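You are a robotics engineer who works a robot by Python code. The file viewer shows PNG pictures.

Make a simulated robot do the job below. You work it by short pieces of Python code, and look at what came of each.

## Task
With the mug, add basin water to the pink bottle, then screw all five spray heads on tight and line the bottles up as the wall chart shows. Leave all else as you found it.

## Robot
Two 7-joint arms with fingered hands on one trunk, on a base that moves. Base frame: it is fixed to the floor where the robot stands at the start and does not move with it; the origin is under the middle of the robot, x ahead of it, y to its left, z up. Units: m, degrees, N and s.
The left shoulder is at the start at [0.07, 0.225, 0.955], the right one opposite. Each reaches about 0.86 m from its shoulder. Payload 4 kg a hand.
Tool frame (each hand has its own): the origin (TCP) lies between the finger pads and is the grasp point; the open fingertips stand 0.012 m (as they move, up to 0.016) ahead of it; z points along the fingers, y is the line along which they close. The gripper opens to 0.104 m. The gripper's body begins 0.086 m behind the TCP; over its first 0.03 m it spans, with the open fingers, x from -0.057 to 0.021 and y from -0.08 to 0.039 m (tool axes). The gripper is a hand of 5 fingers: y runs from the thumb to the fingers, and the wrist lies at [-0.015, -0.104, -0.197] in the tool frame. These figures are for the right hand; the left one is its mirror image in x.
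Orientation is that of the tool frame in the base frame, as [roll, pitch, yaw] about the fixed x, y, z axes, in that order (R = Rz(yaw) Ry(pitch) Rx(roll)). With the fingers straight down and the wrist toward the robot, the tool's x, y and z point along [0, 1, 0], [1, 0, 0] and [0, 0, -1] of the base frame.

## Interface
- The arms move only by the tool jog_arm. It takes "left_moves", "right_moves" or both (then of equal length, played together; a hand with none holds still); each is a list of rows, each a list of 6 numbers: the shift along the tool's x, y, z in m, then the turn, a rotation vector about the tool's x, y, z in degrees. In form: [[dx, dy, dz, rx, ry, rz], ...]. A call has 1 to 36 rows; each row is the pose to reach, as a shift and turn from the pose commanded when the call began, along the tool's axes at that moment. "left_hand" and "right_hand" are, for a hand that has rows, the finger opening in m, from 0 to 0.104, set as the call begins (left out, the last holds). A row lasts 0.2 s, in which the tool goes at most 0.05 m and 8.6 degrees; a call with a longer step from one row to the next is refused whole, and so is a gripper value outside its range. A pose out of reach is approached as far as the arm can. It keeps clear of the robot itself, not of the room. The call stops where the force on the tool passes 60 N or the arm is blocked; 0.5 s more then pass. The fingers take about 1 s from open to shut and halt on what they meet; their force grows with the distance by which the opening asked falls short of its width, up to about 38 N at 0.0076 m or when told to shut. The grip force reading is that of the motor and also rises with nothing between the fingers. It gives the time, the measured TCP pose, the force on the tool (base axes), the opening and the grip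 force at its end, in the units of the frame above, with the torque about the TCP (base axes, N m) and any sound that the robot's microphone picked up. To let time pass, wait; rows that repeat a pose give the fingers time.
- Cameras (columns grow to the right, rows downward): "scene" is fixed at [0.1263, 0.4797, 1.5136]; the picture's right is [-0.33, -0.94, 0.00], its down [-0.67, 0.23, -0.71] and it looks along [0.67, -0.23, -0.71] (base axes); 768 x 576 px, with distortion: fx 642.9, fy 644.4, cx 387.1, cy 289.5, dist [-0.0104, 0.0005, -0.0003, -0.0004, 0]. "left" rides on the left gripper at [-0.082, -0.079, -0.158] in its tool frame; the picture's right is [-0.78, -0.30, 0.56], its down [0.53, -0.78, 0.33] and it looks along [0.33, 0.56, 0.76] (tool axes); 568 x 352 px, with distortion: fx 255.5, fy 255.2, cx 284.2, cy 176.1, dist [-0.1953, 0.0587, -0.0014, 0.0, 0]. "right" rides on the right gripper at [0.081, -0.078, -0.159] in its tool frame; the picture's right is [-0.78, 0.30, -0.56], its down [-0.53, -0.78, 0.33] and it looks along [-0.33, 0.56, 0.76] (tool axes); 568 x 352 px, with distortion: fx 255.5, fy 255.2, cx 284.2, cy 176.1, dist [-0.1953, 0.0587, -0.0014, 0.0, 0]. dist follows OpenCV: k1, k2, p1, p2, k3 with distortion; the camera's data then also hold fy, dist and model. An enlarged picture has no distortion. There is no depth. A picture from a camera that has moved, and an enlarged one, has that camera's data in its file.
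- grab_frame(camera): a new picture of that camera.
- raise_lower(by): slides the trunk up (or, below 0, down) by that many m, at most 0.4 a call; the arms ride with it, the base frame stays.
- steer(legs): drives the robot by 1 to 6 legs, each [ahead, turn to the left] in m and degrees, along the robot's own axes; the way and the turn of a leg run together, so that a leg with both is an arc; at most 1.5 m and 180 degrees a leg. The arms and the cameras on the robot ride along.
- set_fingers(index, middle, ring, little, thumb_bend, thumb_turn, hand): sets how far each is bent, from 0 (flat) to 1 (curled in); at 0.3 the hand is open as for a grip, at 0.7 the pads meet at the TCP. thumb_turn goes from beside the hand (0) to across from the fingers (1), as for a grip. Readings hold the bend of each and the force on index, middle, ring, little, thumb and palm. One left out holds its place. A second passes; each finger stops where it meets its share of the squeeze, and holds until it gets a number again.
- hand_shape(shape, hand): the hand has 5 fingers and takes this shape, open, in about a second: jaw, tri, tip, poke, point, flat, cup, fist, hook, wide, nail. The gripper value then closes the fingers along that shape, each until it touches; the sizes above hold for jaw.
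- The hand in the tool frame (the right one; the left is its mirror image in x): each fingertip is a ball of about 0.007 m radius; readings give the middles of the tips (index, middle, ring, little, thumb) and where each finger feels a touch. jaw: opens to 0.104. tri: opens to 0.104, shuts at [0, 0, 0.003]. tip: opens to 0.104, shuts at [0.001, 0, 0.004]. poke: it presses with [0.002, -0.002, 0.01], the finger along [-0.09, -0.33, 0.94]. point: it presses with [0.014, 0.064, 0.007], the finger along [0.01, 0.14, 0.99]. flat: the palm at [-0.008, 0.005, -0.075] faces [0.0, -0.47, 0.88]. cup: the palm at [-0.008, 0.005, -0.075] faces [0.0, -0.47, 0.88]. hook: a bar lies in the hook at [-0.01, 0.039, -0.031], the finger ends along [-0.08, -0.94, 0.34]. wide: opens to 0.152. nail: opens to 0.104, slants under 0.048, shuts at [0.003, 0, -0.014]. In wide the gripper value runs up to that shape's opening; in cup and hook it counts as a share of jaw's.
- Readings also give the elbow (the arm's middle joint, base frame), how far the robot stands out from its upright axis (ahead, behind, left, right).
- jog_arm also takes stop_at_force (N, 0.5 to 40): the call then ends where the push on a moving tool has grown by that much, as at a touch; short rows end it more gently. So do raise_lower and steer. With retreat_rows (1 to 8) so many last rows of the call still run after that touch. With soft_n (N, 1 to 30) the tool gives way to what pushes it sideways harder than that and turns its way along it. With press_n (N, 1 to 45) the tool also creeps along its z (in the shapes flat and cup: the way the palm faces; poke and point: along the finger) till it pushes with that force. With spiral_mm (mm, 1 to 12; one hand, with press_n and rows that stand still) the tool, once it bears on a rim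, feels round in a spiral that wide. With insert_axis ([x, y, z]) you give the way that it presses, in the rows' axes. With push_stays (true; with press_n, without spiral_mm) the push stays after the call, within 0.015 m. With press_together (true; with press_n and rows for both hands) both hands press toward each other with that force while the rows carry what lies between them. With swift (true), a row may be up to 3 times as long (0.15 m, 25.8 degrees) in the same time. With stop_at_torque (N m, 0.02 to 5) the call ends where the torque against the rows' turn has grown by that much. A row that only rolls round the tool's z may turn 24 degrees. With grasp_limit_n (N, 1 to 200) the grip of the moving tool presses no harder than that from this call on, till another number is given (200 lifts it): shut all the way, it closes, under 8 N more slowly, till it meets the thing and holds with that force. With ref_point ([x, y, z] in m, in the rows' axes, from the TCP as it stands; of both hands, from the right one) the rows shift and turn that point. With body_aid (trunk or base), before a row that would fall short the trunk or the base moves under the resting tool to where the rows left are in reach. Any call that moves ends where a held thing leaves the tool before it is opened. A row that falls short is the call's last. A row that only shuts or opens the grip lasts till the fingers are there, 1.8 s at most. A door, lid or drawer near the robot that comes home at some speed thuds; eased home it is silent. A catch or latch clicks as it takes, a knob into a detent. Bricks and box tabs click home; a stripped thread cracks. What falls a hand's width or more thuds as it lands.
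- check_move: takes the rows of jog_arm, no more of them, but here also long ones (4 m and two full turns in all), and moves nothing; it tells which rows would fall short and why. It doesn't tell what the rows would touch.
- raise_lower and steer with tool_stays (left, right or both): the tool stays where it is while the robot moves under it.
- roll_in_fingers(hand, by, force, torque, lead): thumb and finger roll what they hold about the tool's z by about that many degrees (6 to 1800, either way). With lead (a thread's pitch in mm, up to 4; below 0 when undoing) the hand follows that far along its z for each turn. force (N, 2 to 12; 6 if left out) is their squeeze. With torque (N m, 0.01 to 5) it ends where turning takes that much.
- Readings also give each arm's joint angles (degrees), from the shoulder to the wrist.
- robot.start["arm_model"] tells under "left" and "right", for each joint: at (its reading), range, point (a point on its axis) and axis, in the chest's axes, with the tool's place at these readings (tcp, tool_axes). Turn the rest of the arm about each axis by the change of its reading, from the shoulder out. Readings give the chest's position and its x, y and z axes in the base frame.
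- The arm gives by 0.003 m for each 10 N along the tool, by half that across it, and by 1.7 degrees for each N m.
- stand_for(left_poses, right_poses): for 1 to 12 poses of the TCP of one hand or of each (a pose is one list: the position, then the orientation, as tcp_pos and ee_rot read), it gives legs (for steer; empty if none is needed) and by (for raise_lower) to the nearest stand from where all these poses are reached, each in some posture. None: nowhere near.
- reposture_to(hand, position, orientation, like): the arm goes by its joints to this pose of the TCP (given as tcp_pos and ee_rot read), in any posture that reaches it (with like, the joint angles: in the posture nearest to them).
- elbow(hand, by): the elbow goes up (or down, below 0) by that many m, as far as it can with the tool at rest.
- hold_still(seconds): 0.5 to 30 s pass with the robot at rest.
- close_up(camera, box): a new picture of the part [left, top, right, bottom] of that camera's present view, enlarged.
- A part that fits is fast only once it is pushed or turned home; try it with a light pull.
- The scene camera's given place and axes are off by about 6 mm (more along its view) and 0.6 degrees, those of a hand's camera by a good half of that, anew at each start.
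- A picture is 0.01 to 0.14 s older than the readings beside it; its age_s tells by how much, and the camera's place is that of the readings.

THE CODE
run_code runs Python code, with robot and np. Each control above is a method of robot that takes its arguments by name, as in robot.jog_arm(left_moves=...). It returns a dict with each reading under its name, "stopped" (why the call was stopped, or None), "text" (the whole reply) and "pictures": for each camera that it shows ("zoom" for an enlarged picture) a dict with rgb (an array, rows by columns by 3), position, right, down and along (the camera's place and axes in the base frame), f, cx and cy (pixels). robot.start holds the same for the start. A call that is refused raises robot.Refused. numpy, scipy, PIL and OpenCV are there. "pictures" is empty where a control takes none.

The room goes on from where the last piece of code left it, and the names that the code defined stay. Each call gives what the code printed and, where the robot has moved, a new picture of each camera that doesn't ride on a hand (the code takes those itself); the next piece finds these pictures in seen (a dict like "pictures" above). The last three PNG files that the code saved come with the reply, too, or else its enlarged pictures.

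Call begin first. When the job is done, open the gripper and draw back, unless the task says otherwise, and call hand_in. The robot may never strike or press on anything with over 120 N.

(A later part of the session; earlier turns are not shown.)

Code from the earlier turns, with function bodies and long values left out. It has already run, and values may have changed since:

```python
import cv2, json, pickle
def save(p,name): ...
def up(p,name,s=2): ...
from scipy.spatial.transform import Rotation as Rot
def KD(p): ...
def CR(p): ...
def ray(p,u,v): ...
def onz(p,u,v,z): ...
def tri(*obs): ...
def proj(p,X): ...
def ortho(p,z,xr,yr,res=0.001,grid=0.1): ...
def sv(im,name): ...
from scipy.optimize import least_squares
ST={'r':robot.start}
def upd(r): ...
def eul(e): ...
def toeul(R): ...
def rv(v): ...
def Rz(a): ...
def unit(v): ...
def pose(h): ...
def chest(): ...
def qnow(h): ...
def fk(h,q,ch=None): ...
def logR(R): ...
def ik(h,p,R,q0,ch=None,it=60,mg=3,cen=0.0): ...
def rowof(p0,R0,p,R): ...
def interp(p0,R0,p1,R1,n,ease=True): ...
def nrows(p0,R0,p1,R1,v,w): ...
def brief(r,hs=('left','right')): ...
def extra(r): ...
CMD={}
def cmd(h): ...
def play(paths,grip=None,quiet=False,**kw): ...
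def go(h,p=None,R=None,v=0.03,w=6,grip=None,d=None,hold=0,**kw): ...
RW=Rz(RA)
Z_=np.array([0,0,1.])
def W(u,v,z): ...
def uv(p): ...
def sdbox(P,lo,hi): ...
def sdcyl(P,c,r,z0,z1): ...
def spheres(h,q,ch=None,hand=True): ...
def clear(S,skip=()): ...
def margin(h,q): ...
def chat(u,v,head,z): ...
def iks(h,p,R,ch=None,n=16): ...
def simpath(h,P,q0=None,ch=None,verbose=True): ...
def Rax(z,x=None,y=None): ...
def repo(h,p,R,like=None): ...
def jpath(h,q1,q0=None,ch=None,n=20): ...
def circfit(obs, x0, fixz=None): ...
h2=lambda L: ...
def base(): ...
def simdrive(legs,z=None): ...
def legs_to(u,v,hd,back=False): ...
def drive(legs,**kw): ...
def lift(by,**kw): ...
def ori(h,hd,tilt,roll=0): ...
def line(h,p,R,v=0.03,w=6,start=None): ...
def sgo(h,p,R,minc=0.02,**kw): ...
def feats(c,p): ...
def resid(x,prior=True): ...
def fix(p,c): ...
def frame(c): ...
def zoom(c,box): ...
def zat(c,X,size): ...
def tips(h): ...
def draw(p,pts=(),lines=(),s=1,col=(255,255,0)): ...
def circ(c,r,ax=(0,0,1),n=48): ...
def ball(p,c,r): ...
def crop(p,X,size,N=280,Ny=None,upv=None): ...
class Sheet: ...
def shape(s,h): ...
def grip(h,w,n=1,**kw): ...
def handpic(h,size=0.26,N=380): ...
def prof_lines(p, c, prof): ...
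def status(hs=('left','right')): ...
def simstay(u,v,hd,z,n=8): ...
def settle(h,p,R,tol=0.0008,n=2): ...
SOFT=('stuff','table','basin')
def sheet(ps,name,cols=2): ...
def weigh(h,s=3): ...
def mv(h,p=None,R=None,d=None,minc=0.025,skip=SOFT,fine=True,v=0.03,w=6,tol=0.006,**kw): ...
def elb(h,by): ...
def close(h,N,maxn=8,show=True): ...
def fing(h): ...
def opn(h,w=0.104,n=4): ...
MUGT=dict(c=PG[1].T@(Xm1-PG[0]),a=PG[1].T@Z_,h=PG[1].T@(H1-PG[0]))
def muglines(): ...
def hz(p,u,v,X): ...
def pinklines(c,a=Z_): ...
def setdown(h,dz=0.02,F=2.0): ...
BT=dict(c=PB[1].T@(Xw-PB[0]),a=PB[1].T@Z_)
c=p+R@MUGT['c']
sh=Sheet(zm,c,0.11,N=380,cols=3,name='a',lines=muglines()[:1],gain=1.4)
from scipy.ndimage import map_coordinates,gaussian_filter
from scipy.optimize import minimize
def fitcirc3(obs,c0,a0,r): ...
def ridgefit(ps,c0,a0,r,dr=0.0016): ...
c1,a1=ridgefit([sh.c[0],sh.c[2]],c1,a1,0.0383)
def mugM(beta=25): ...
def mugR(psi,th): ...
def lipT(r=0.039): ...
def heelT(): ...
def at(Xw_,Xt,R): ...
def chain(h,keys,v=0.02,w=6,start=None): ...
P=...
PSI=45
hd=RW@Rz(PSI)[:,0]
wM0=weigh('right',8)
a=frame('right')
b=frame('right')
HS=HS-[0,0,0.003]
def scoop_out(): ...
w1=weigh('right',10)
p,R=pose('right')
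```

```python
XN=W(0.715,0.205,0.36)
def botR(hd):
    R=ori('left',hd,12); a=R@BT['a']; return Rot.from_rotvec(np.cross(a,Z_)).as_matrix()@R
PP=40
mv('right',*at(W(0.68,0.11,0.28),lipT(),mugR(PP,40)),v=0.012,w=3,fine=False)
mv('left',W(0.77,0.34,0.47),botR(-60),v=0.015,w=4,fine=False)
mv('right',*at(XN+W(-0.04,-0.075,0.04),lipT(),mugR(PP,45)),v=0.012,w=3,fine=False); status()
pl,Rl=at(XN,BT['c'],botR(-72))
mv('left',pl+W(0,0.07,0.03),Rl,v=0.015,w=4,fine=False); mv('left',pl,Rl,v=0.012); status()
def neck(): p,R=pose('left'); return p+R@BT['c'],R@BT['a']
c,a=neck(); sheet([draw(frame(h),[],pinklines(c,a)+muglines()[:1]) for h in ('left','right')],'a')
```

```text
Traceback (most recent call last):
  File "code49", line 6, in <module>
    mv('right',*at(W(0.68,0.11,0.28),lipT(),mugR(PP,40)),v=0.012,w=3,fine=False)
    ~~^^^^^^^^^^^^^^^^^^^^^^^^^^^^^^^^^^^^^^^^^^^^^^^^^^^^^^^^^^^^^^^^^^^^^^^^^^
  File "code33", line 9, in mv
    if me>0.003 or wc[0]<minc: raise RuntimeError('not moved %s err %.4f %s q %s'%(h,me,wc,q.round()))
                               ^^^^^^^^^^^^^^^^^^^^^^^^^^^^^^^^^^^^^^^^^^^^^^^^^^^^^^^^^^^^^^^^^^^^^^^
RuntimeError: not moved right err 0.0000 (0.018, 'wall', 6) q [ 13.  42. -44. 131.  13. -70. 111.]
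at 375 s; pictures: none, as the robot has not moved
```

```python
XN=W(0.735,0.225,0.36)
elb('right',-0.04)
mv('right',*at(W(0.72,0.15,0.27),lipT(),mugR(PP,40)),v=0.012,w=3,fine=False)
mv('left',W(0.77,0.35,0.47),botR(-60),v=0.015,w=4,fine=False)
mv('right',*at(XN+W(-0.02,-0.07,0.04),lipT(),mugR(PP,45)),v=0.012,w=3,fine=False); status()
pl,Rl=at(XN,BT['c'],botR(-72))
mv('left',pl+W(0,0.07,0.03),Rl,v=0.015,w=4,fine=False); mv('left',pl,Rl,v=0.012); status()
def neck(): p,R=pose('left'); return p+R@BT['c'],R@BT['a']
c,a=neck(); sheet([draw(frame(h),[],pinklines(c,a)+muglines()[:1]) for h in ('left','right')],'a')
```

```text
elbow right [ 0.244  -0.1769  0.3107] [-9, 22, -30, 117, 6, -46, 86] 
l uv [0.7706 0.3497 0.4691] q [12, 29, -6, 119, 39, -42, 80] clr (0.046, 'shelf', 6) F [ 0.7  0.1 -2.5] M [-0.04  0.    0.03] w 0.0752 g 20.0
r uv [0.6688 0.1242 0.4019] q [26, 12, -29, 131, 15, -109, 90] clr (0.16, 'wall', 6) F [-0.1  0.4 -1.7] M [ 0.03 -0.03 -0.02] w 0.0661 g 18.1
Traceback (most recent call last):
  File "code50", line 8, in <module>
    mv('left',pl+W(0,0.07,0.03),Rl,v=0.015,w=4,fine=False); mv('left',pl,Rl,v=0.012); status()
    ~~^^^^^^^^^^^^^^^^^^^^^^^^^^^^^^^^^^^^^^^^^^^^^^^^^^^^
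  File "code33", line 9, in mv
    if me>0.003 or wc[0]<minc: raise RuntimeError('not moved %s err %.4f %s q %s'%(h,me,wc,q.round()))
                               ^^^^^^^^^^^^^^^^^^^^^^^^^^^^^^^^^^^^^^^^^^^^^^^^^^^^^^^^^^^^^^^^^^^^^^^
RuntimeError: not moved left err 0.0002 (-0.006, 'shelf', 6) q [ 11.  42. -37. 101.  66.  -4.  56.]
at 384 s; pictures: scene
```

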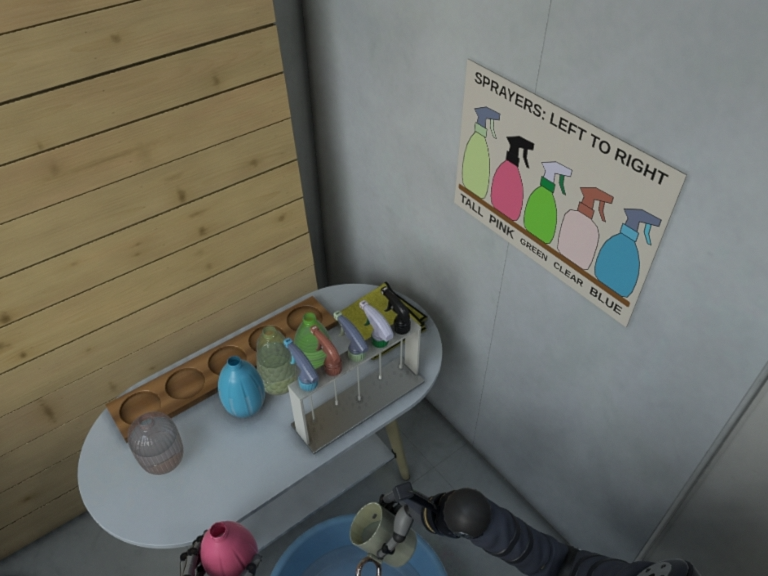

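```python
elb('left',-0.04)
if simstay(*base()[:3],0.77): lift(0.77-base()[3],tool_stays='both')
status()
pl,Rl=at(XN,BT['c'],botR(-70))
simpath('left',chain('left',[(pl+W(0,0.07,0.03),Rl),(pl,Rl)]))
for th in (60,75,90,100):
    Q,_,_=simpath('right',chain('right',[at(XN+[0,0,0.01],lipT(),mugR(PP,50)),at(XN+[0,0,0.01],lipT(),mugR(PP,th))]))
```

```text
elbow left [0.3279 0.4974 0.3173] [11, 19, 1, 119, 41, -50, 69] 
 stay left err 0.0001 (0.085, 'shelf', 6) [  1.  22.  -8. 102.  57. -23.  48.]
 stay right err 0.0000 (0.132, 'wall', 6) [  9.  18. -33. 119.   7. -80.  90.]
lift None left_touch: [[-0.0053, 0.0438, 0.0009], [0.0107, 0.0445, 0.0033], [0.0275, 0.0435, 0.0012], -, [0.0004, -0.0412, 0.0007]] | right_touch: [[0.0061, 0.0411, 0.0043], [-0.0115, 0.0412, 0.0043], [-0.0269, 0.04, 0.0001], -, [0.0, -0.0346, 0.0029]] base [0.1921 0.1603 2.0169 0.7704]
l uv [0.77   0.3497 0.469 ] q [1, 22, -7, 102, 57, -23, 48] clr (0.086, 'shelf', 6) F [-1.   0.2 -2.3] M [ 0.   -0.03 -0.01] w 0.0752 g 19.7
r uv [0.6686 0.1258 0.4005] q [9, 18, -33, 119, 7, -80, 90] clr (0.132, 'wall', 6) F [-0.4  0.4 -2.3] M [ 0.02 -0.05 -0.04] w 0.0661 g 17.7
sim left err 0.0002 clear (0.048, 'shelf', 6, 3) margin 23 q [  4.  -0.  -5.  62. 113. -31. -39.]
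sim right err 0.0000 clear (0.137, 'table', 16, 7) margin 19 q [ 23.   3. -40. 100.   4. -96.  90.]
sim right err 0.0000 clear (0.113, 'stuff', 17, 10) margin 5 q [  33.   -4.  -40.   88.    6. -110.   87.]
sim right err 0.0001 clear (0.07, 'stuff', 17, 13) margin 3 q [  56.   -1.  -62.   70.   38. -112.  101.]
sim right err 0.0000 clear (0.043, 'stuff', 17, 15) margin 3 q [  65.   -7.  -71.   52.   49. -112.   97.]
at 387 s; pictures: scene
```

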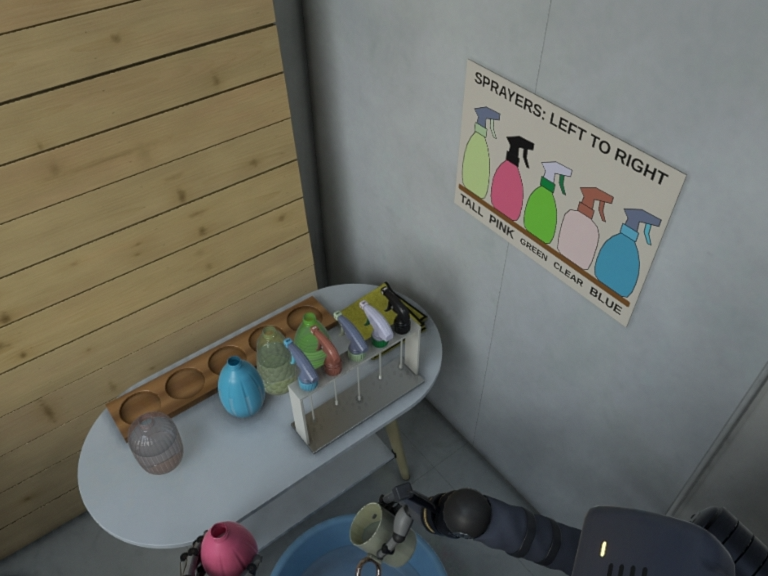

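```python
XN=W(0.725,0.215,0.335); pl,Rl=at(XN,BT['c'],botR(-65))
for PP in (50,60):
  for th in (60,92):
    Q,_,_=simpath('right',chain('right',[at(XN+[0,0,0.01],lipT(),mugR(PP,50)),at(XN+[0,0,0.01],lipT(),mugR(PP,th))]))
PP=55
mv('right',*at(XN+W(-0.02,-0.06,0.05),lipT(),mugR(PP,48)),v=0.01,w=3,fine=False)
mv('left',pl+W(0,0.07,0.04),Rl,v=0.015,w=4,fine=False); mv('left',pl,Rl,v=0.012); status()
def neck(): p,R=pose('left'); return p+R@BT['c'],R@BT['a']
c,a=neck(); sheet([draw(frame(h),[],pinklines(c,a)+muglines()[:1]) for h in ('left','right')],'a')
```

```text
sim right err 0.0002 clear (0.126, 'table', 16, 7) margin 26 q [ 23.   9. -41. 100.  12. -89.  82.]
sim right err 0.0002 clear (0.086, 'stuff', 17, 14) margin 3 q [  50.   -2.  -57.   70.   28. -112.   86.]
sim right err 0.0000 clear (0.11, 'table', 16, 7) margin 28 q [ 27.  13. -42.  98.  20. -85.  73.]
sim right err 0.0000 clear (0.093, 'table', 16, 14) margin 3 q [  46.   -4.  -51.   71.   19. -112.   71.]
Traceback (most recent call last):
  File "code52", line 8, in <module>
    mv('left',pl+W(0,0.07,0.04),Rl,v=0.015,w=4,fine=False); mv('left',pl,Rl,v=0.012); status()
    ~~^^^^^^^^^^^^^^^^^^^^^^^^^^^^^^^^^^^^^^^^^^^^^^^^^^^^
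  File "code33", line 9, in mv
    if me>0.003 or wc[0]<minc: raise RuntimeError('not moved %s err %.4f %s q %s'%(h,me,wc,q.round()))
                               ^^^^^^^^^^^^^^^^^^^^^^^^^^^^^^^^^^^^^^^^^^^^^^^^^^^^^^^^^^^^^^^^^^^^^^^
RuntimeError: not moved left err 0.0001 (0.009, 'shelf', 6) q [ 19.  33. -64.  71.  63.  27.  63.]
at 389 s; pictures: scene
```

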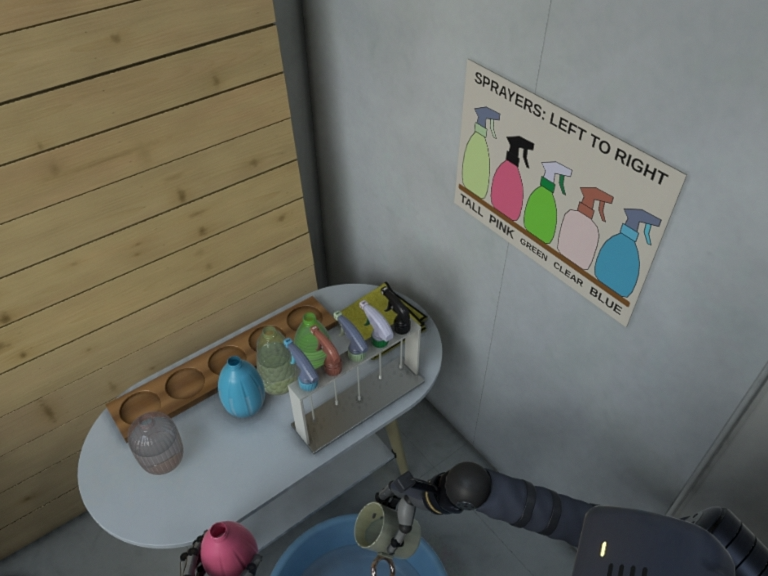

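```python
best=None
for hd_ in (-65,-75,-85):
    for via in (W(0.0,0.06,0.14),W(0.02,0.08,0.10),W(0.03,0.07,0.04)):
        pl,Rl=at(XN,BT['c'],botR(hd_)); keys=[(pl+via,Rl),(pl+W(0,0.04,0.01),Rl),(pl,Rl)]
        Q,me,w=simpath('left',chain('left',keys,v=0.015,w=4),verbose=False)
        cl=min(clear(spheres('left',q),SOFT)[0] for q in Q); print(hd_,uv(via),'%.4f'%me,cl,Q[-1].round(),'min|q6|',np.abs(Q[:,5]).min().round())
```

```text
-65 [-0.    0.06  0.14] 0.0002 0.037 [ 19.  21. -65.  58.  59.  30.  62.] min|q6| 1.0
-65 [0.02 0.08 0.1 ] 0.0002 0.011 [ 20.  21. -67.  58.  61.  31.  61.] min|q6| 4.0
-65 [0.03 0.07 0.04] 0.0002 0.012 [ 20.  21. -67.  58.  62.  31.  61.] min|q6| 1.0
-75 [-0.    0.06  0.14] 0.0002 0.044 [  7.   0.  -5.  53. 116. -38. -45.] min|q6| 11.0
-75 [0.02 0.08 0.1 ] 0.0002 0.042 [  7.  -0.  -5.  53. 116. -38. -45.] min|q6| 11.0
-75 [0.03 0.07 0.04] 0.0002 0.047 [  7.  -0.  -5.  53. 116. -38. -45.] min|q6| 10.0
-85 [-0.    0.06  0.14] 0.0002 0.04 [ 14.   4. -10.  44. 117. -47. -43.] min|q6| 15.0
-85 [0.02 0.08 0.1 ] 0.0002 0.039 [ 14.   4. -10.  44. 117. -47. -43.] min|q6| 14.0
-85 [0.03 0.07 0.04] 0.0002 0.044 [ 14.   4. -10.  44. 116. -47. -43.] min|q6| 13.0
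at 389 s; pictures: none, as the robot has not moved
```

```python
def mvs(h,p,R,n=3,**kw):
    p0,R0=cmd(h)
    for k in interp(p0,R0,np.array(p),R,n,ease=False): mv(h,*k,fine=False,**kw)
pl,Rl=at(XN,BT['c'],botR(-76))
mvs('left',W(0.755,0.295,0.43),Rl,2,v=0.012,w=4); status(('left',))
mvs('left',pl+W(0,0.045,0.005),Rl,3,v=0.015); mv('left',pl,Rl,v=0.012); status()
def neck(): p,R=pose('left'); return p+R@BT['c'],R@BT['a']
c,a=neck(); sheet([draw(frame(h),[],pinklines(c,a)+muglines()[:1]) for h in ('left','right')],'a')
```

```text
l uv [0.7561 0.2923 0.4303] q [8, 27, -20, 91, 96, -24, 13] clr (0.061, 'shelf', 6) F [-0.5  0.2 -1.8] M [-0.   -0.01  0.07] w 0.0752 g 19.9
l uv [0.7246 0.2121 0.2462] q [8, 0, -5, 52, 115, -40, -44] clr (0.207, 'shelf', 6) F [-0.2 -0.7 -1.7] M [-0.03  0.03  0.01] w 0.0753 g 19.4
r uv [0.6715 0.1117 0.3913] q [14, 24, -32, 115, 24, -76, 76] clr (0.094, 'wall', 6) F [-0.2 -0.2 -2.6] M [ 0.03 -0.01  0.  ] w 0.0661 g 18.7
at 399 s; pictures: scene, a.png
```

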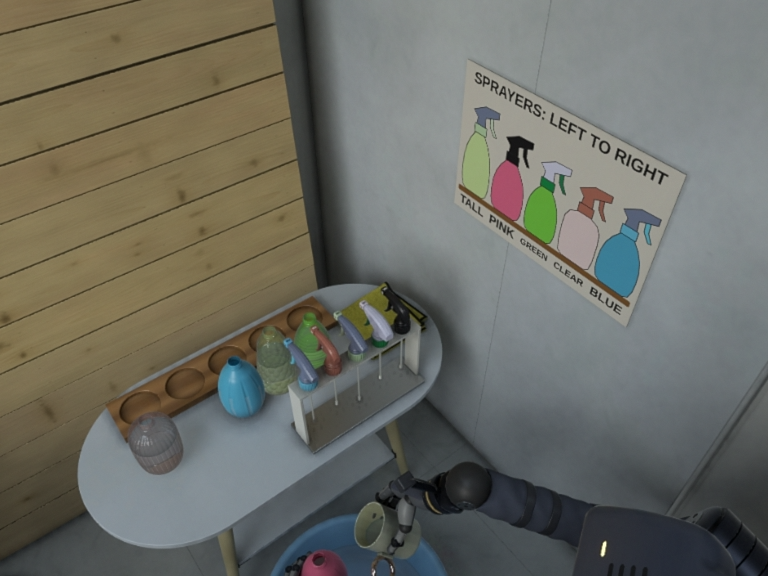

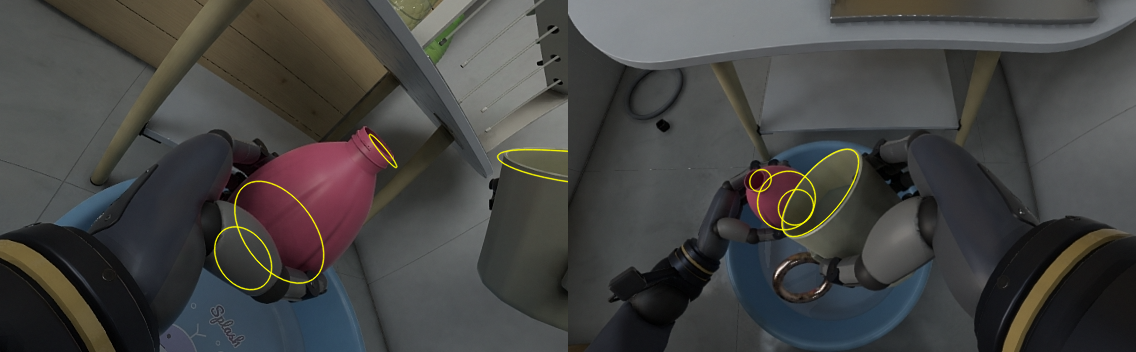

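```python
hp=RW@Rz(PP)[:,0]; c,a=neck()
mv('right',*at(c-hp*0.012+[0,0,0.022],lipT(),mugR(PP,52)),v=0.008,w=2); status(('right',))
def pourview(name='a',size=0.09,N=480,gain=1.7,lines=True,dz=0.012):
    c,a=neck(); p,R=pose('right'); X=c+[0,0,dz]
    zs=[zat('left',X,size*1.75),zat('right',X,size*1.75)]
    return Sheet(zs,X,size,N=N,cols=2,name=name,gain=gain,lines=[circ(c,0.0128,a)]+muglines()[:1] if lines else [],pts=[p+R@lipT()] if lines else [])
sh=pourview(size=0.11,N=560)
```

```text
r uv [0.685  0.1636 0.3659] q [18, 16, -38, 105, 18, -78, 77] clr (0.142, 'wall', 6) F [-1.3 -0.2 -0.8] M [ 0.01 -0.03  0.  ] w 0.0661 g 17.9
at 403 s; pictures: scene, a.png
```

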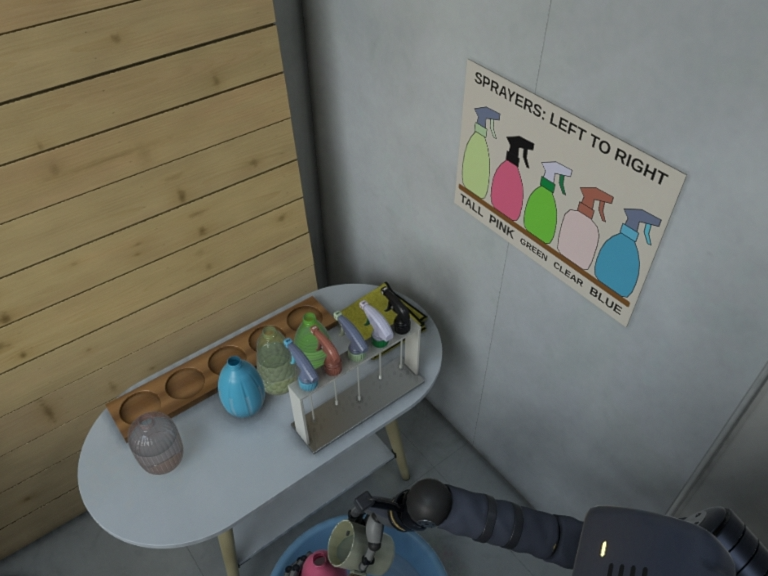

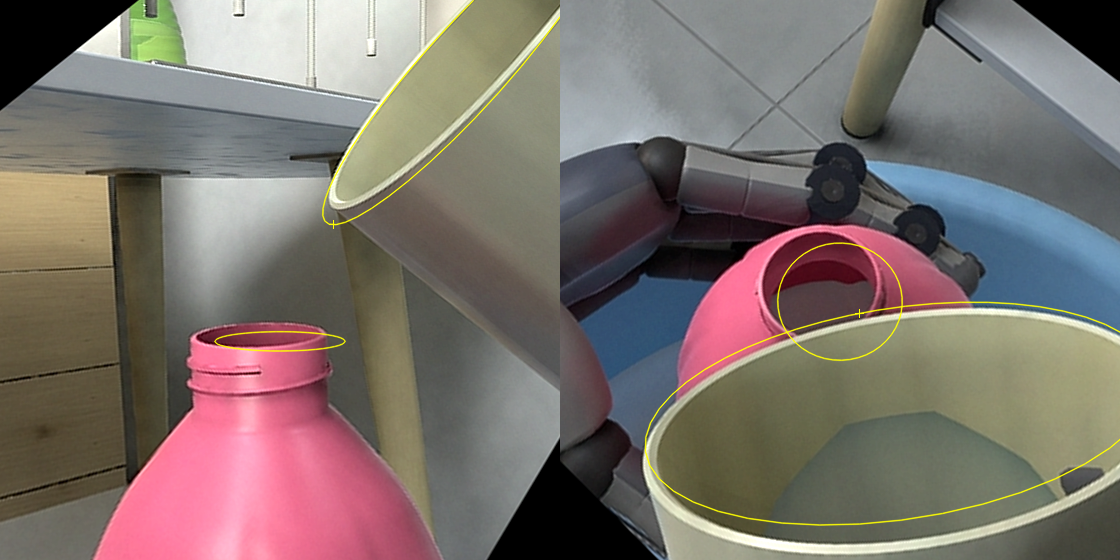

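```python
Xn=sh.tri((258,334),(821,284)); c,a=neck(); print('neck diff',uv(Xn-c))
p,R=pose('left'); BT['c']=R.T@(Xn-p)
p,R=pose('right')
P=[(329,195),(345,155),(400,85),(465,5),(340,214),(400,180),(480,105),(555,15),(644,455),(680,395),(760,345),(860,317),(970,307),(1080,318),(700,518),(780,543),(880,549),(1000,535),(1100,497)]
c1,a1=fitcirc3([sh.ob(*x) for x in P],p+R@MUGT['c'],R@MUGT['a'],0.039)
c1,a1=ridgefit(sh.c,c1,a1,0.0383,dr=0.0013)
print(R.T@(c1-p),R.T@a1,MUGT); MUGT['c']=R.T@(c1-p); MUGT['a']=R.T@a1
sh.show('b',lines=[circ(c1,0.039,a1),circ(Xn,0.0128)])
c,a=neck()
mv('right',*at(c-hp*0.006+[0,0,0.010],lipT(),mugR(PP,54)),v=0.004,w=1.5)
sh=pourview(size=0.08,N=480)
```

```text
tri uv [0.7248 0.22   0.3354] err mm [0.6 0.6]
neck diff [-0.      0.0052  0.0015]
fit rms px 3.648184546980809
ridge -27.507520278455075 -61.734812550465456 [-0.7469 -0.3323  0.9343  0.2495  0.5805]
[ 0.034   0.004  -0.0122] [ 0.976   0.0192 -0.2168] {'c': array([ 0.0353,  0.0059, -0.008 ]), 'a': array([ 0.9805,  0.0166, -0.196 ]), 'h': array([-0.0085, -0.0469,  0.0464])}
at 405 s; pictures: scene, b.png, a.png
```

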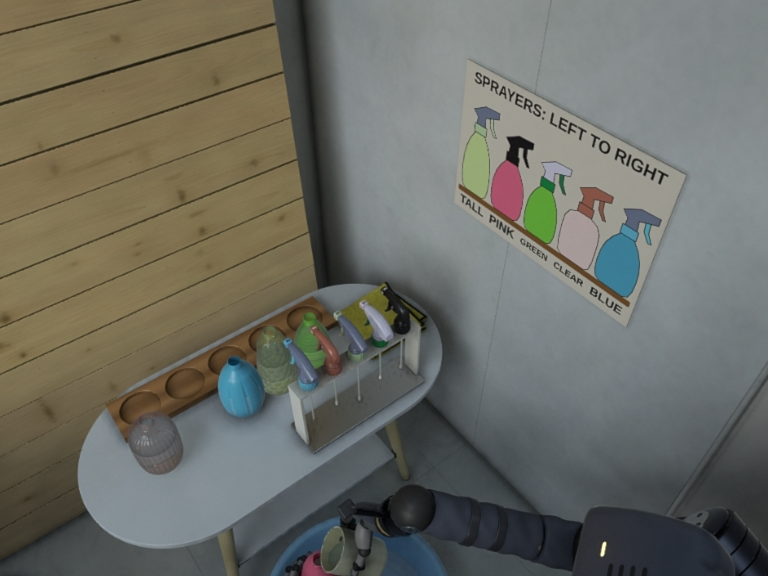

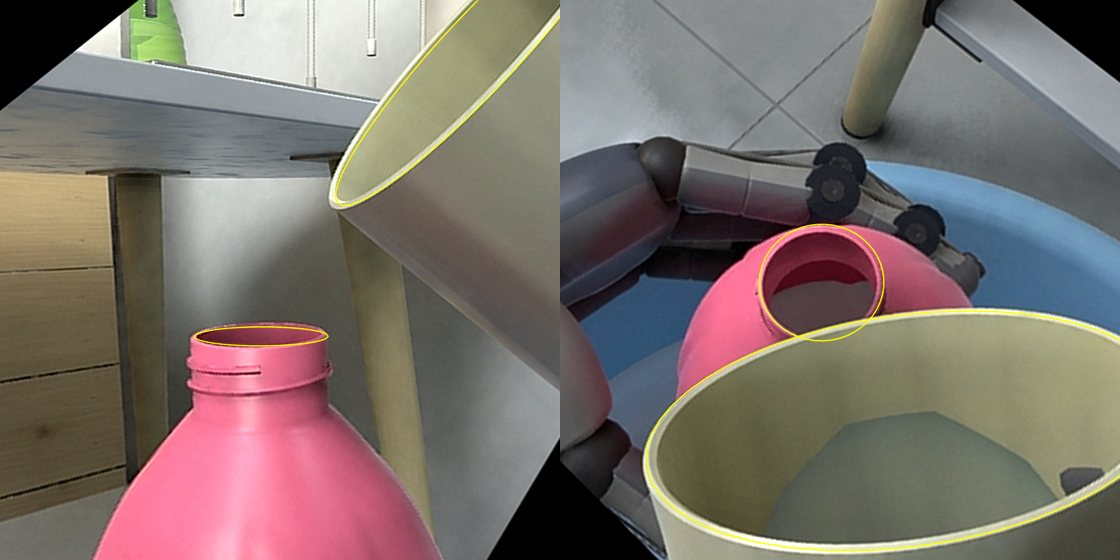

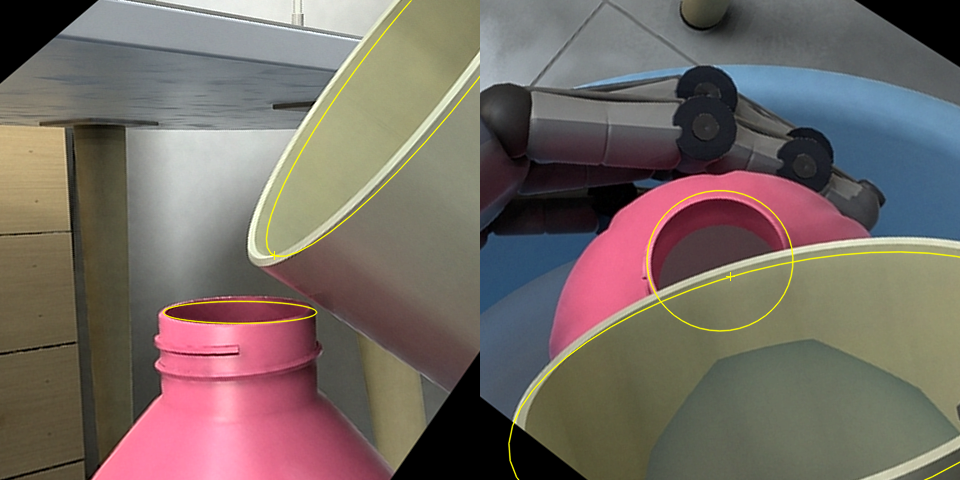

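```python
ims=[]
for i in range(3):
    c,a=neck(); X=c+[0,0,0.012]
    for h in ('left','right'):
        z=zat(h,X,0.13); p,R=pose('right')
        ims.append(draw(dict(crop(z,X,0.07,300),rgb=np.clip(crop(z,X,0.07,300)['rgb']*1.7,0,255).astype(np.uint8)),[p+R@lipT()],[circ(c,0.0128,a)]+muglines()[:1]))
        print(ST['r']['t'],h,z['age_s'],'cam in tool',(pose(h)[1].T@(z['position']-pose(h)[0])).round(4),'lip-neck',uv(p+R@lipT()-c).round(4))
    fing('right'); weigh('right',1.5)
sheet(ims[0::2]+ims[1::2],'a',3)
```

```text
404.8 left 0.041 cam in tool [-0.0803 -0.0772 -0.162 ] lip-neck [-0.0034 -0.0048  0.0093]
404.8 right 0.039 cam in tool [ 0.083  -0.0811 -0.167 ] lip-neck [-0.0034 -0.0048  0.0093]
r w 0.0661 g 18.1 ff [10.8, 5.6, 2.4, 0.1, 18.2, 0.1] bend [0.4, 0.41, 0.41, 0.46, 0.5, 1.0] touch [[0.0061, 0.0408, 0.0043], [-0.0116, 0.041, 0.0038], [-0.0271, 0.0398, -0.0001], None, [-0.0005, -0.0339, 0.0029]] F [ 0.9 -0.6 -1.9]
406.3 left 0.046 cam in tool [-0.0802 -0.0772 -0.162 ] lip-neck [-0.0035 -0.0051  0.0091]
406.3 right 0.044 cam in tool [ 0.0831 -0.081  -0.1669] lip-neck [-0.0035 -0.0051  0.0091]
r w 0.0661 g 18.1 ff [10.8, 5.7, 2.3, 0.0, 18.2, 0.0] bend [0.4, 0.41, 0.41, 0.46, 0.5, 1.0] touch [[0.0059, 0.0408, 0.0038], [-0.0111, 0.0413, 0.0046], [-0.0266, 0.0406, -0.0003], None, [0.0, -0.0336, 0.0034]] F [ 1.   0.7 -2.5]
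407.8 left 0.05 cam in tool [-0.0802 -0.0772 -0.162 ] lip-neck [-0.0035 -0.0051  0.0091]
407.8 right 0.049 cam in tool [ 0.0831 -0.0811 -0.167 ] lip-neck [-0.0035 -0.0051  0.0091]
r w 0.0661 g 17.7 ff [10.8, 5.6, 2.3, 0.0, 18.2, 0.1] bend [0.4, 0.41, 0.41, 0.46, 0.5, 1.0] touch [[0.0062, 0.0406, 0.0042], [-0.0113, 0.0406, 0.0037], [-0.0271, 0.0399, -0.0002], None, [0.0, -0.034, 0.003]] F [ 0.6  0.1 -2.1]
at 409 s; pictures: scene, a.png
```

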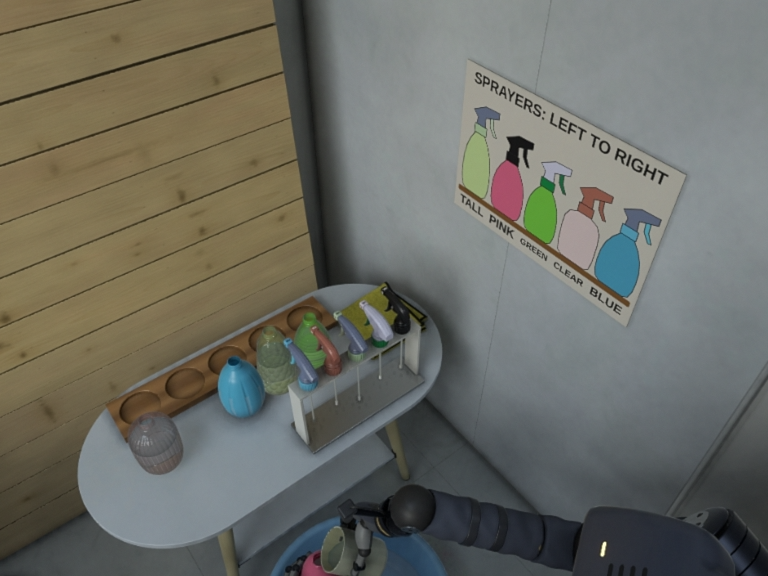

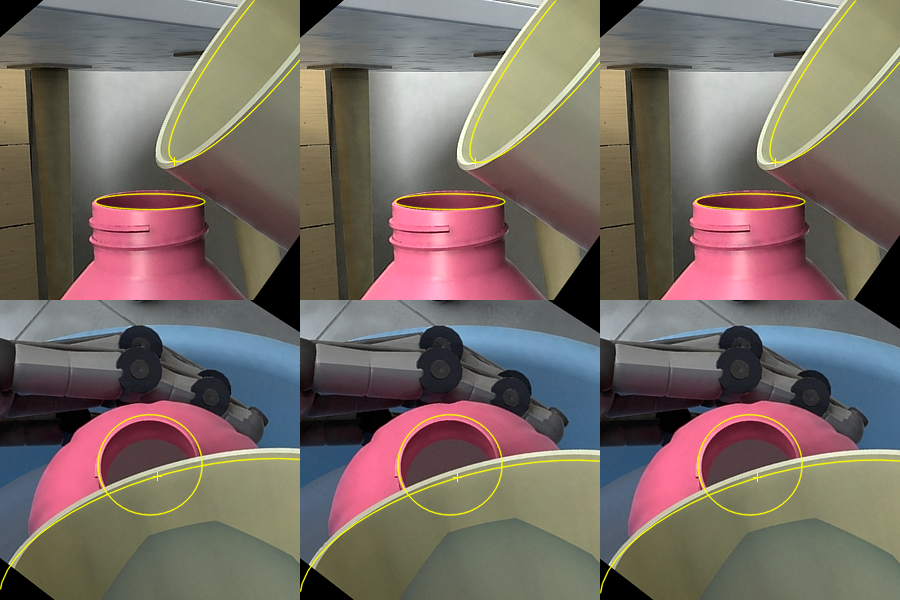

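```python
print(list(robot.grab_frame(camera='right').keys()))
def rest(s=0.5): return upd(robot.hold_still(seconds=s))
sh=pourview(size=0.11,N=560,name='b'); p,R=pose('right')
c1,a1=ridgefit(sh.c,p+R@np.array([0.0353,0.0059,-0.008]),R@unit([0.9805,0.0166,-0.196]),0.0383,dr=0.0013)
print(R.T@(c1-p),R.T@a1); MUGT['c']=R.T@(c1-p); MUGT['a']=R.T@a1
c,a=neck(); sh.show('b',lines=[circ(c1,0.039,a1),circ(c,0.0128)],pts=[p+R@lipT()])
print('lip-neck',uv(p+R@lipT()-c))
```

```text
['stopped', 'text', 'taken', 'pictures']
ridge -16.39957435887586 -48.163911788448964 [ 0.1493 -0.4055  0.3374 -1.4849 -0.0602]
[ 0.0351  0.0059 -0.0085] [ 0.9803 -0.0205 -0.1965]
lip-neck [-0.0021 -0.0027  0.0058]
at 409 s; pictures: b.png
```

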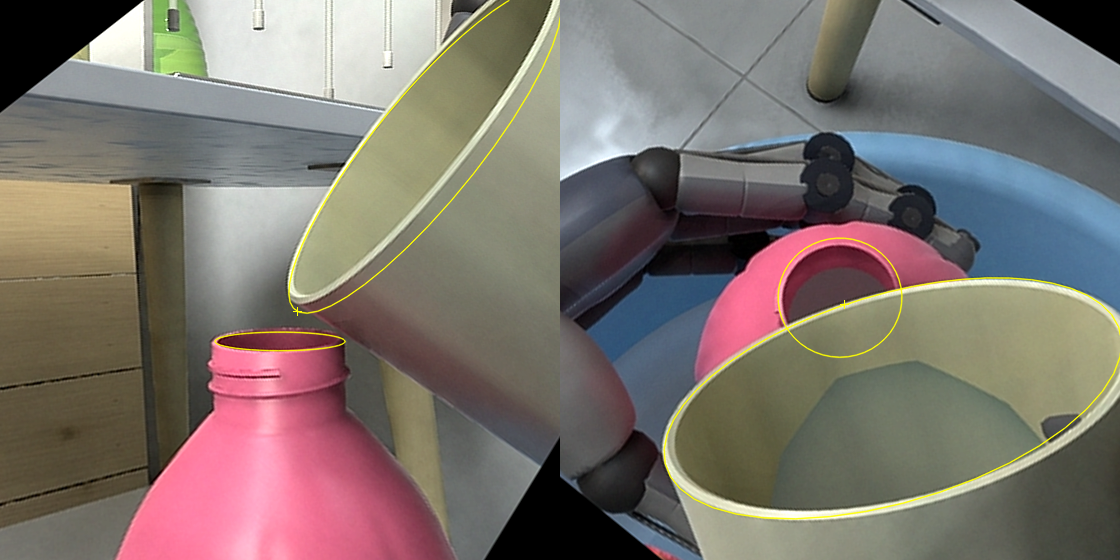

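```python
MUGT['c']=np.array([0.0353,0.0059,-0.0085]); MUGT['a']=unit([0.9805,0.0166,-0.196])
def settle(h,p,R,tol=0.0007,n=3):
    for i in range(n+1):
        rest(); p1,R1=pose(h)
        if (np.linalg.norm(p1-p)<tol and np.degrees(np.linalg.norm(logR(R1@R.T)))<0.35) or i==n: break
        CMD.pop(h,None); r=play({h:[(p,R)]},quiet=True)
        if r['stopped']: print('settle stop',r['stopped']); break
    CMD[h]=(np.array(p),R)
def lipgoal(th): c,a=neck(); return c-hp*0.0045+[0,0,np.interp(th,[55,70,90],[0.0085,0.007,0.006])]
CMD.clear(); rest(); wP1=weigh('left',8); print('bottle',wP1)
mv('right',*at(lipgoal(56),lipT(),mugR(PP,56)),v=0.003,w=1)
TH=56.
def tip_to(th,rate=0.4):
    global TH
    n=max(1,int(round(abs(th-TH)/rate))); P=[at(lipgoal(t),lipT(),mugR(PP,t)) for t in np.linspace(TH,th,n+1)[1:]]
    r=play({'right':P},quiet=True); TH=th; assert not r['stopped'],r['stopped']; assert 'out of reach' not in r['text'],extra(r)
def snap(size=0.07,N=280):
    c,a=neck(); X=c+[0,0,0.008]; out=[]
    for h in ('left','right'):
        k=crop(zat(h,X,size*1.8),X,size,N); out.append(np.clip(k['rgb']*1.7,0,255).astype(np.uint8))
    return out
ims=[]
for th in (59,61.5,63.5,65):
    tip_to(th); ims.append(snap()); p,R=pose('right'); print(th,'lip-neck',uv(p+R@lipT()-neck()[0]),extra(ST['r'])[-120:] if 'sound' in ST['r']['text'] else '')
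sheet([i[0] for i in ims]+[i[1] for i in ims],'a',4)
```

```text
bottle [ 0.05  0.02 -2.22]
59 lip-neck [-0.0043 -0.0038  0.0078] 
61.5 lip-neck [-0.0045 -0.0049  0.0081] 
63.5 lip-neck [-0.0018 -0.0043  0.0079] 
65 lip-neck [-0.0029 -0.0031  0.0081]
at 428 s; pictures: scene, a.png
```

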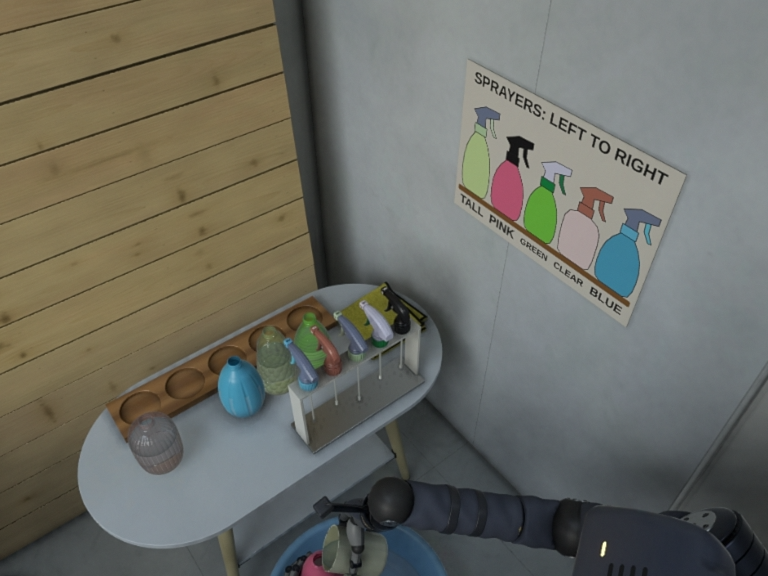

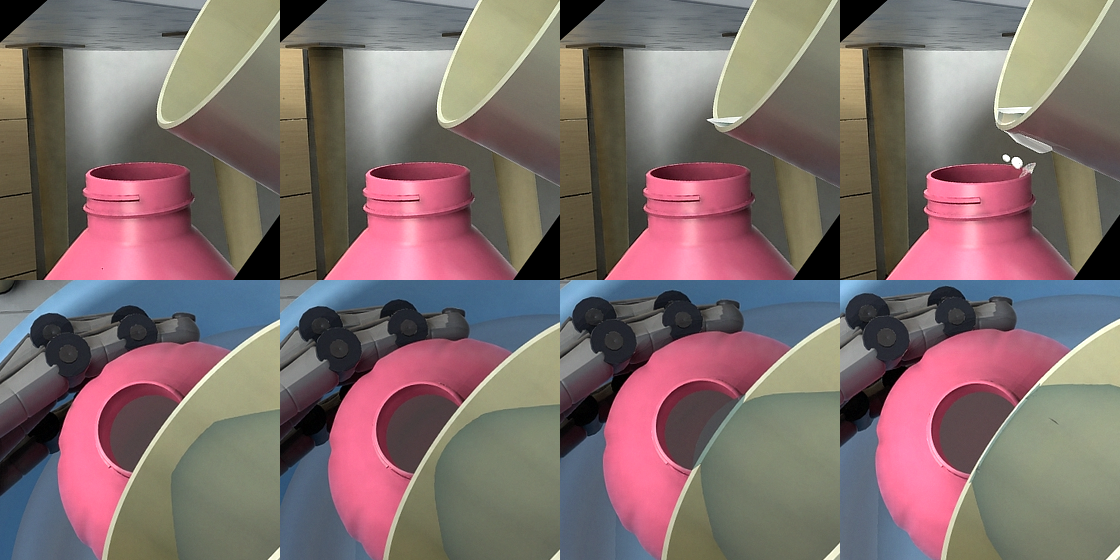

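```python
def lipgoal(th): c,a=neck(); return c+hp*0.002+[0,0,np.interp(th,[55,65,75,90],[0.011,0.0078,0.006,0.005])]
ims=[snap()]
tip_to(65); ims.append(snap())
tip_to(68,0.6); ims.append(snap()); p,R=pose('right'); print('lip-neck',uv(p+R@lipT()-neck()[0]),ST['r']['t'])
ims.append(snap())
sheet([i[0] for i in ims]+[i[1] for i in ims],'a',4)
```

```text
lip-neck [0.0009 0.0009 0.0076] 432.3
at 433 s; pictures: scene, a.png
```

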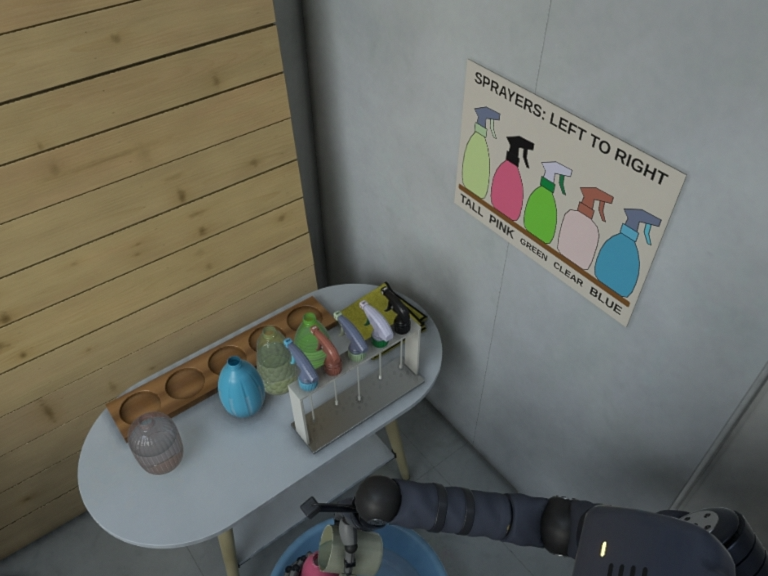

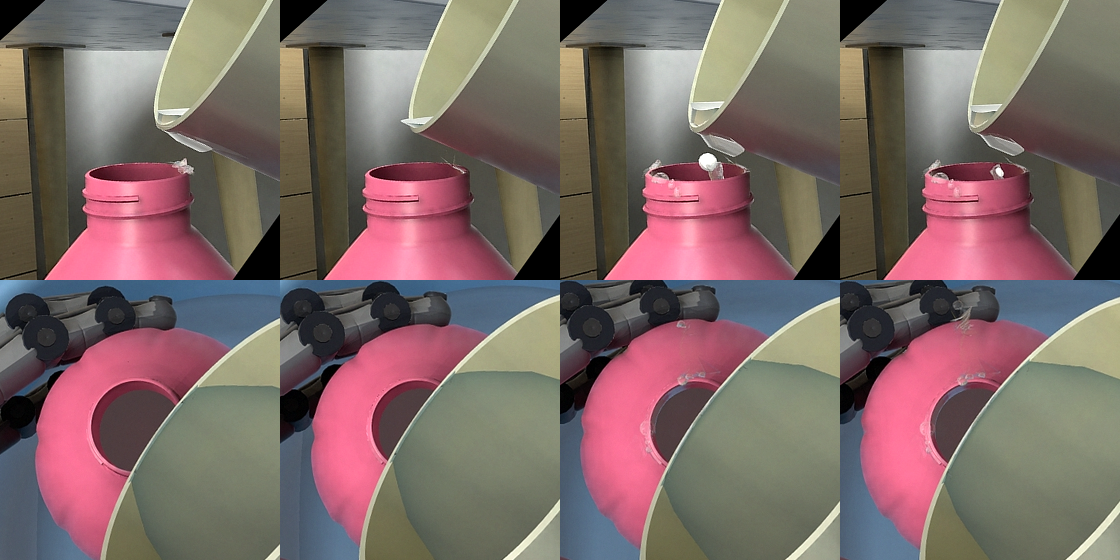

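```python
rest(3); r=rest(15); print('bottle',r['left_mean force'],'mug',r['right_mean force'],'before',wP1,w1)
ims=[snap()]; a=frame('left'); b=frame('right')
sheet(ims[0],'a'); sheet([np.clip(x['rgb']*1.6,0,255).astype(np.uint8) for x in (a,b)],'b')
print(r['text'][-400:])
```

```text
bottle [0.04, 0.05, -2.58] mug [-0.08, 0.02, -1.73] before [ 0.05  0.02 -2.22] [-0.06  0.06 -1.94]
 -0.0003], -, [0.0006, -0.0341, 0.0029]]
right_joint angles: [33.0, 9.4, -48.2, 93.1, 19.5, -94.2, 81.8]
right_elbow: [0.4678, 0.0506, 0.5004]
trunk travel left (down, up): [-0.265, 0.675]
robot x, y, heading: [0.1329, 0.2116, 20.2]
stands out: [0.599, 0.27, 0.308, 0.335]
chest position: [0.1332, 0.2117, 0.7705]
chest axes: [[0.9396, 0.3423, -0.0006], [-0.3423, 0.9396, 0.0], [0.0005, 0.0002, 1.0]]
at 454 s; pictures: scene, a.png, b.png
```

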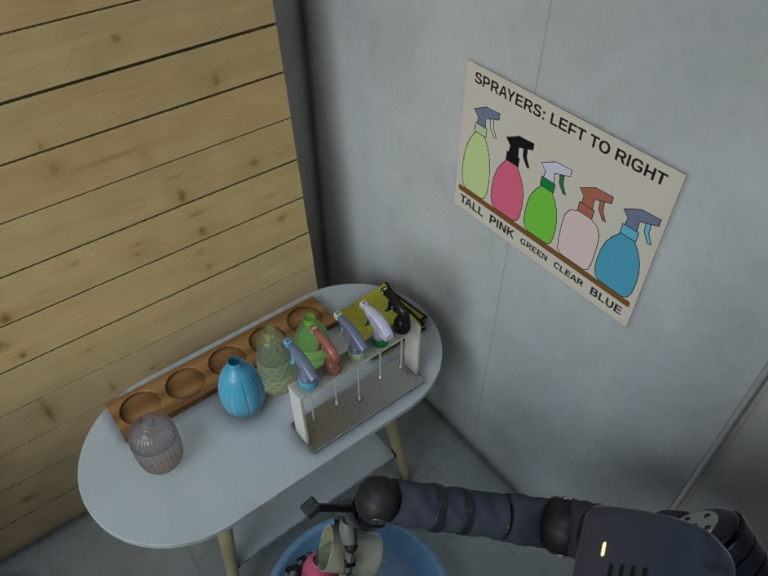

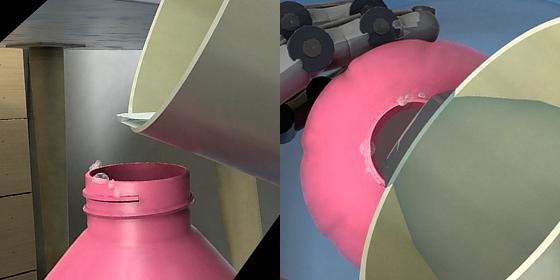

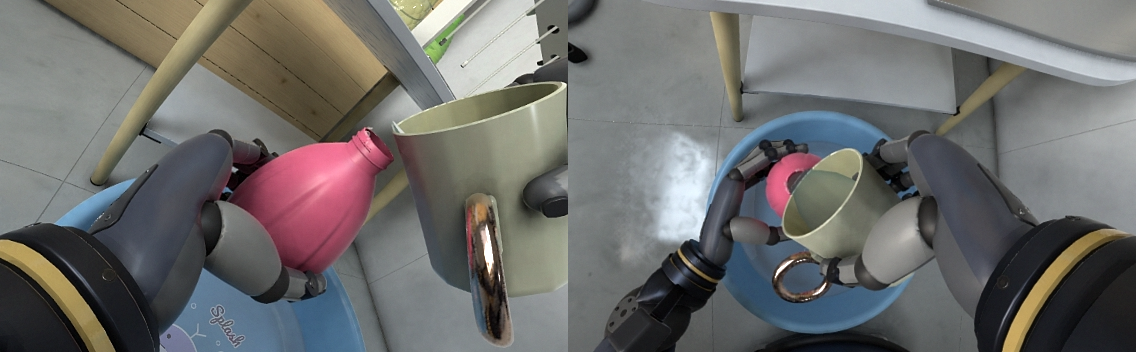

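```python
def lipgoal(th): c,a=neck(); return c+hp*0.0005+[0,0,np.interp(th,[55,65,70,75,82,90],[0.011,0.0074,0.006,0.005,0.0038,0.003])]
CMD.clear(); ims=[]
for th in (71,74,77,80):
    tip_to(th,0.22); ims.append(snap()); p,R=pose('right'); print(th,'lip-neck',uv(p+R@lipT()-neck()[0]),qnow('right').round(),ST['r']['left_force'])
sheet([i[0] for i in ims]+[i[1] for i in ims],'a',4)
rest(2); r=rest(10); print('bottle',r['left_mean force'],'mug',r['right_mean force'])
```

```text
71 lip-neck [-0.0001 -0.0003  0.0062] [ 36.  10. -52.  91.  22. -96.  84.] [-0.6, 0.5, -2.4]
74 lip-neck [0.0007 0.0009 0.0044] [ 41.  10. -56.  89.  26. -97.  86.] [0.3, -0.3, -2.3]
77 lip-neck [0.0004 0.0009 0.0044] [ 44.   9. -59.  86.  29. -99.  88.] [0.0, 0.2, -3.5]
80 lip-neck [0.0018 0.0007 0.0051] [  48.    8.  -63.   83.   33. -100.   90.] [-0.2, -0.7, -3.2]
bottle [0.03, 0.02, -3.14] mug [0.03, -0.06, -1.05]
at 481 s; pictures: scene, a.png
```

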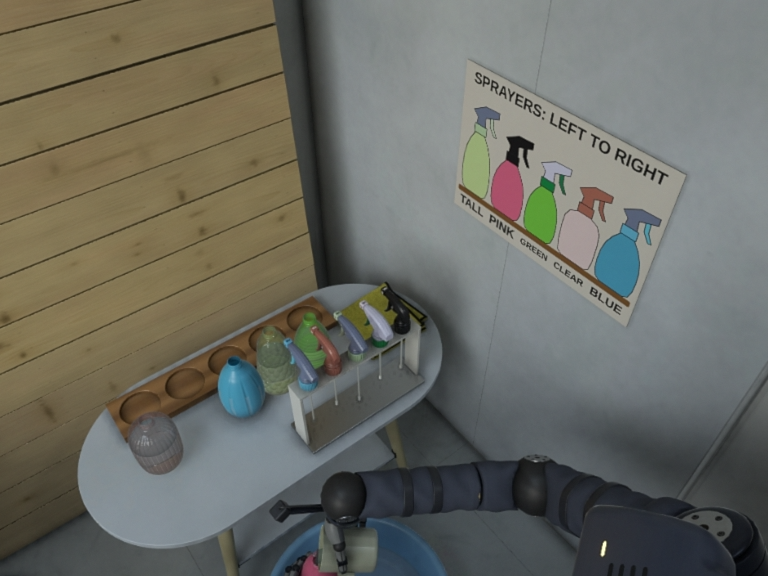

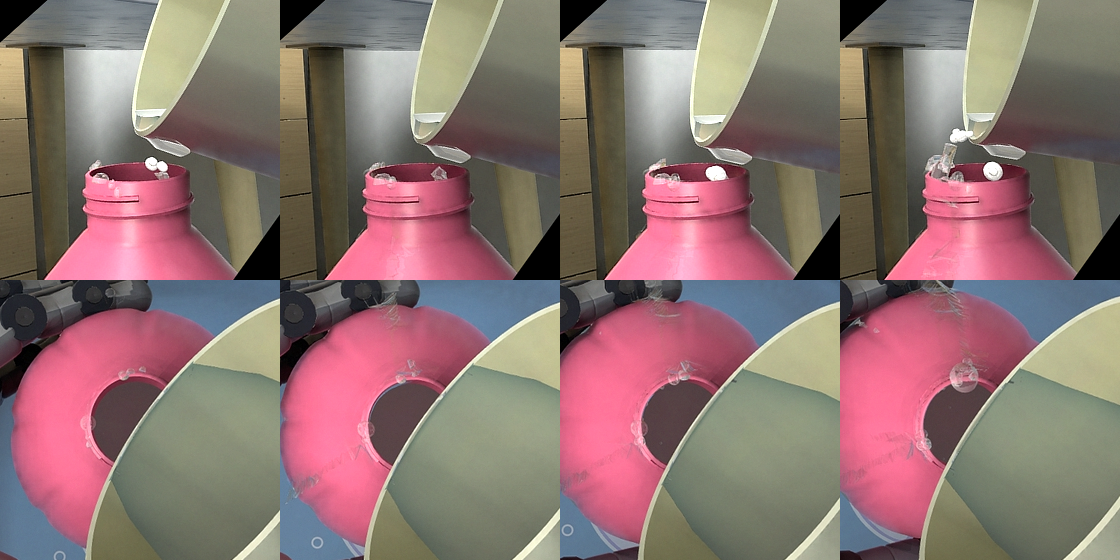

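```python
def lipgoal(th): c,a=neck(); return c-hp*0.0018+[0,0,np.interp(th,[55,65,70,75,82,90],[0.010,0.0066,0.0052,0.0042,0.003,0.0025])]
settle('right',*at(lipgoal(80),lipT(),mugR(PP,80)))
ims=[snap()]
for th in (82.5,85,88):
    tip_to(th,0.13); ims.append(snap()); p,R=pose('right'); print(th,'lip-neck',uv(p+R@lipT()-neck()[0]),qnow('right').round())
sheet([i[0] for i in ims]+[i[1] for i in ims],'a',4)
rest(3); r=rest(20); print('bottle',r['left_mean force'],'mug',r['right_mean force'])
```

```text
82.5 lip-neck [-0.0008 -0.0021  0.0022] [  49.    7.  -64.   81.   34. -102.   89.]
85 lip-neck [-0.0003 -0.0029  0.0008] [  53.    6.  -68.   78.   38. -102.   90.]
88 lip-neck [-0.0011 -0.0012  0.0034] [  56.    5.  -71.   75.   42. -102.   91.]
bottle [0.08, 0.04, -3.47] mug [-0.06, 0.02, -0.89]
at 520 s; pictures: scene, a.png
```

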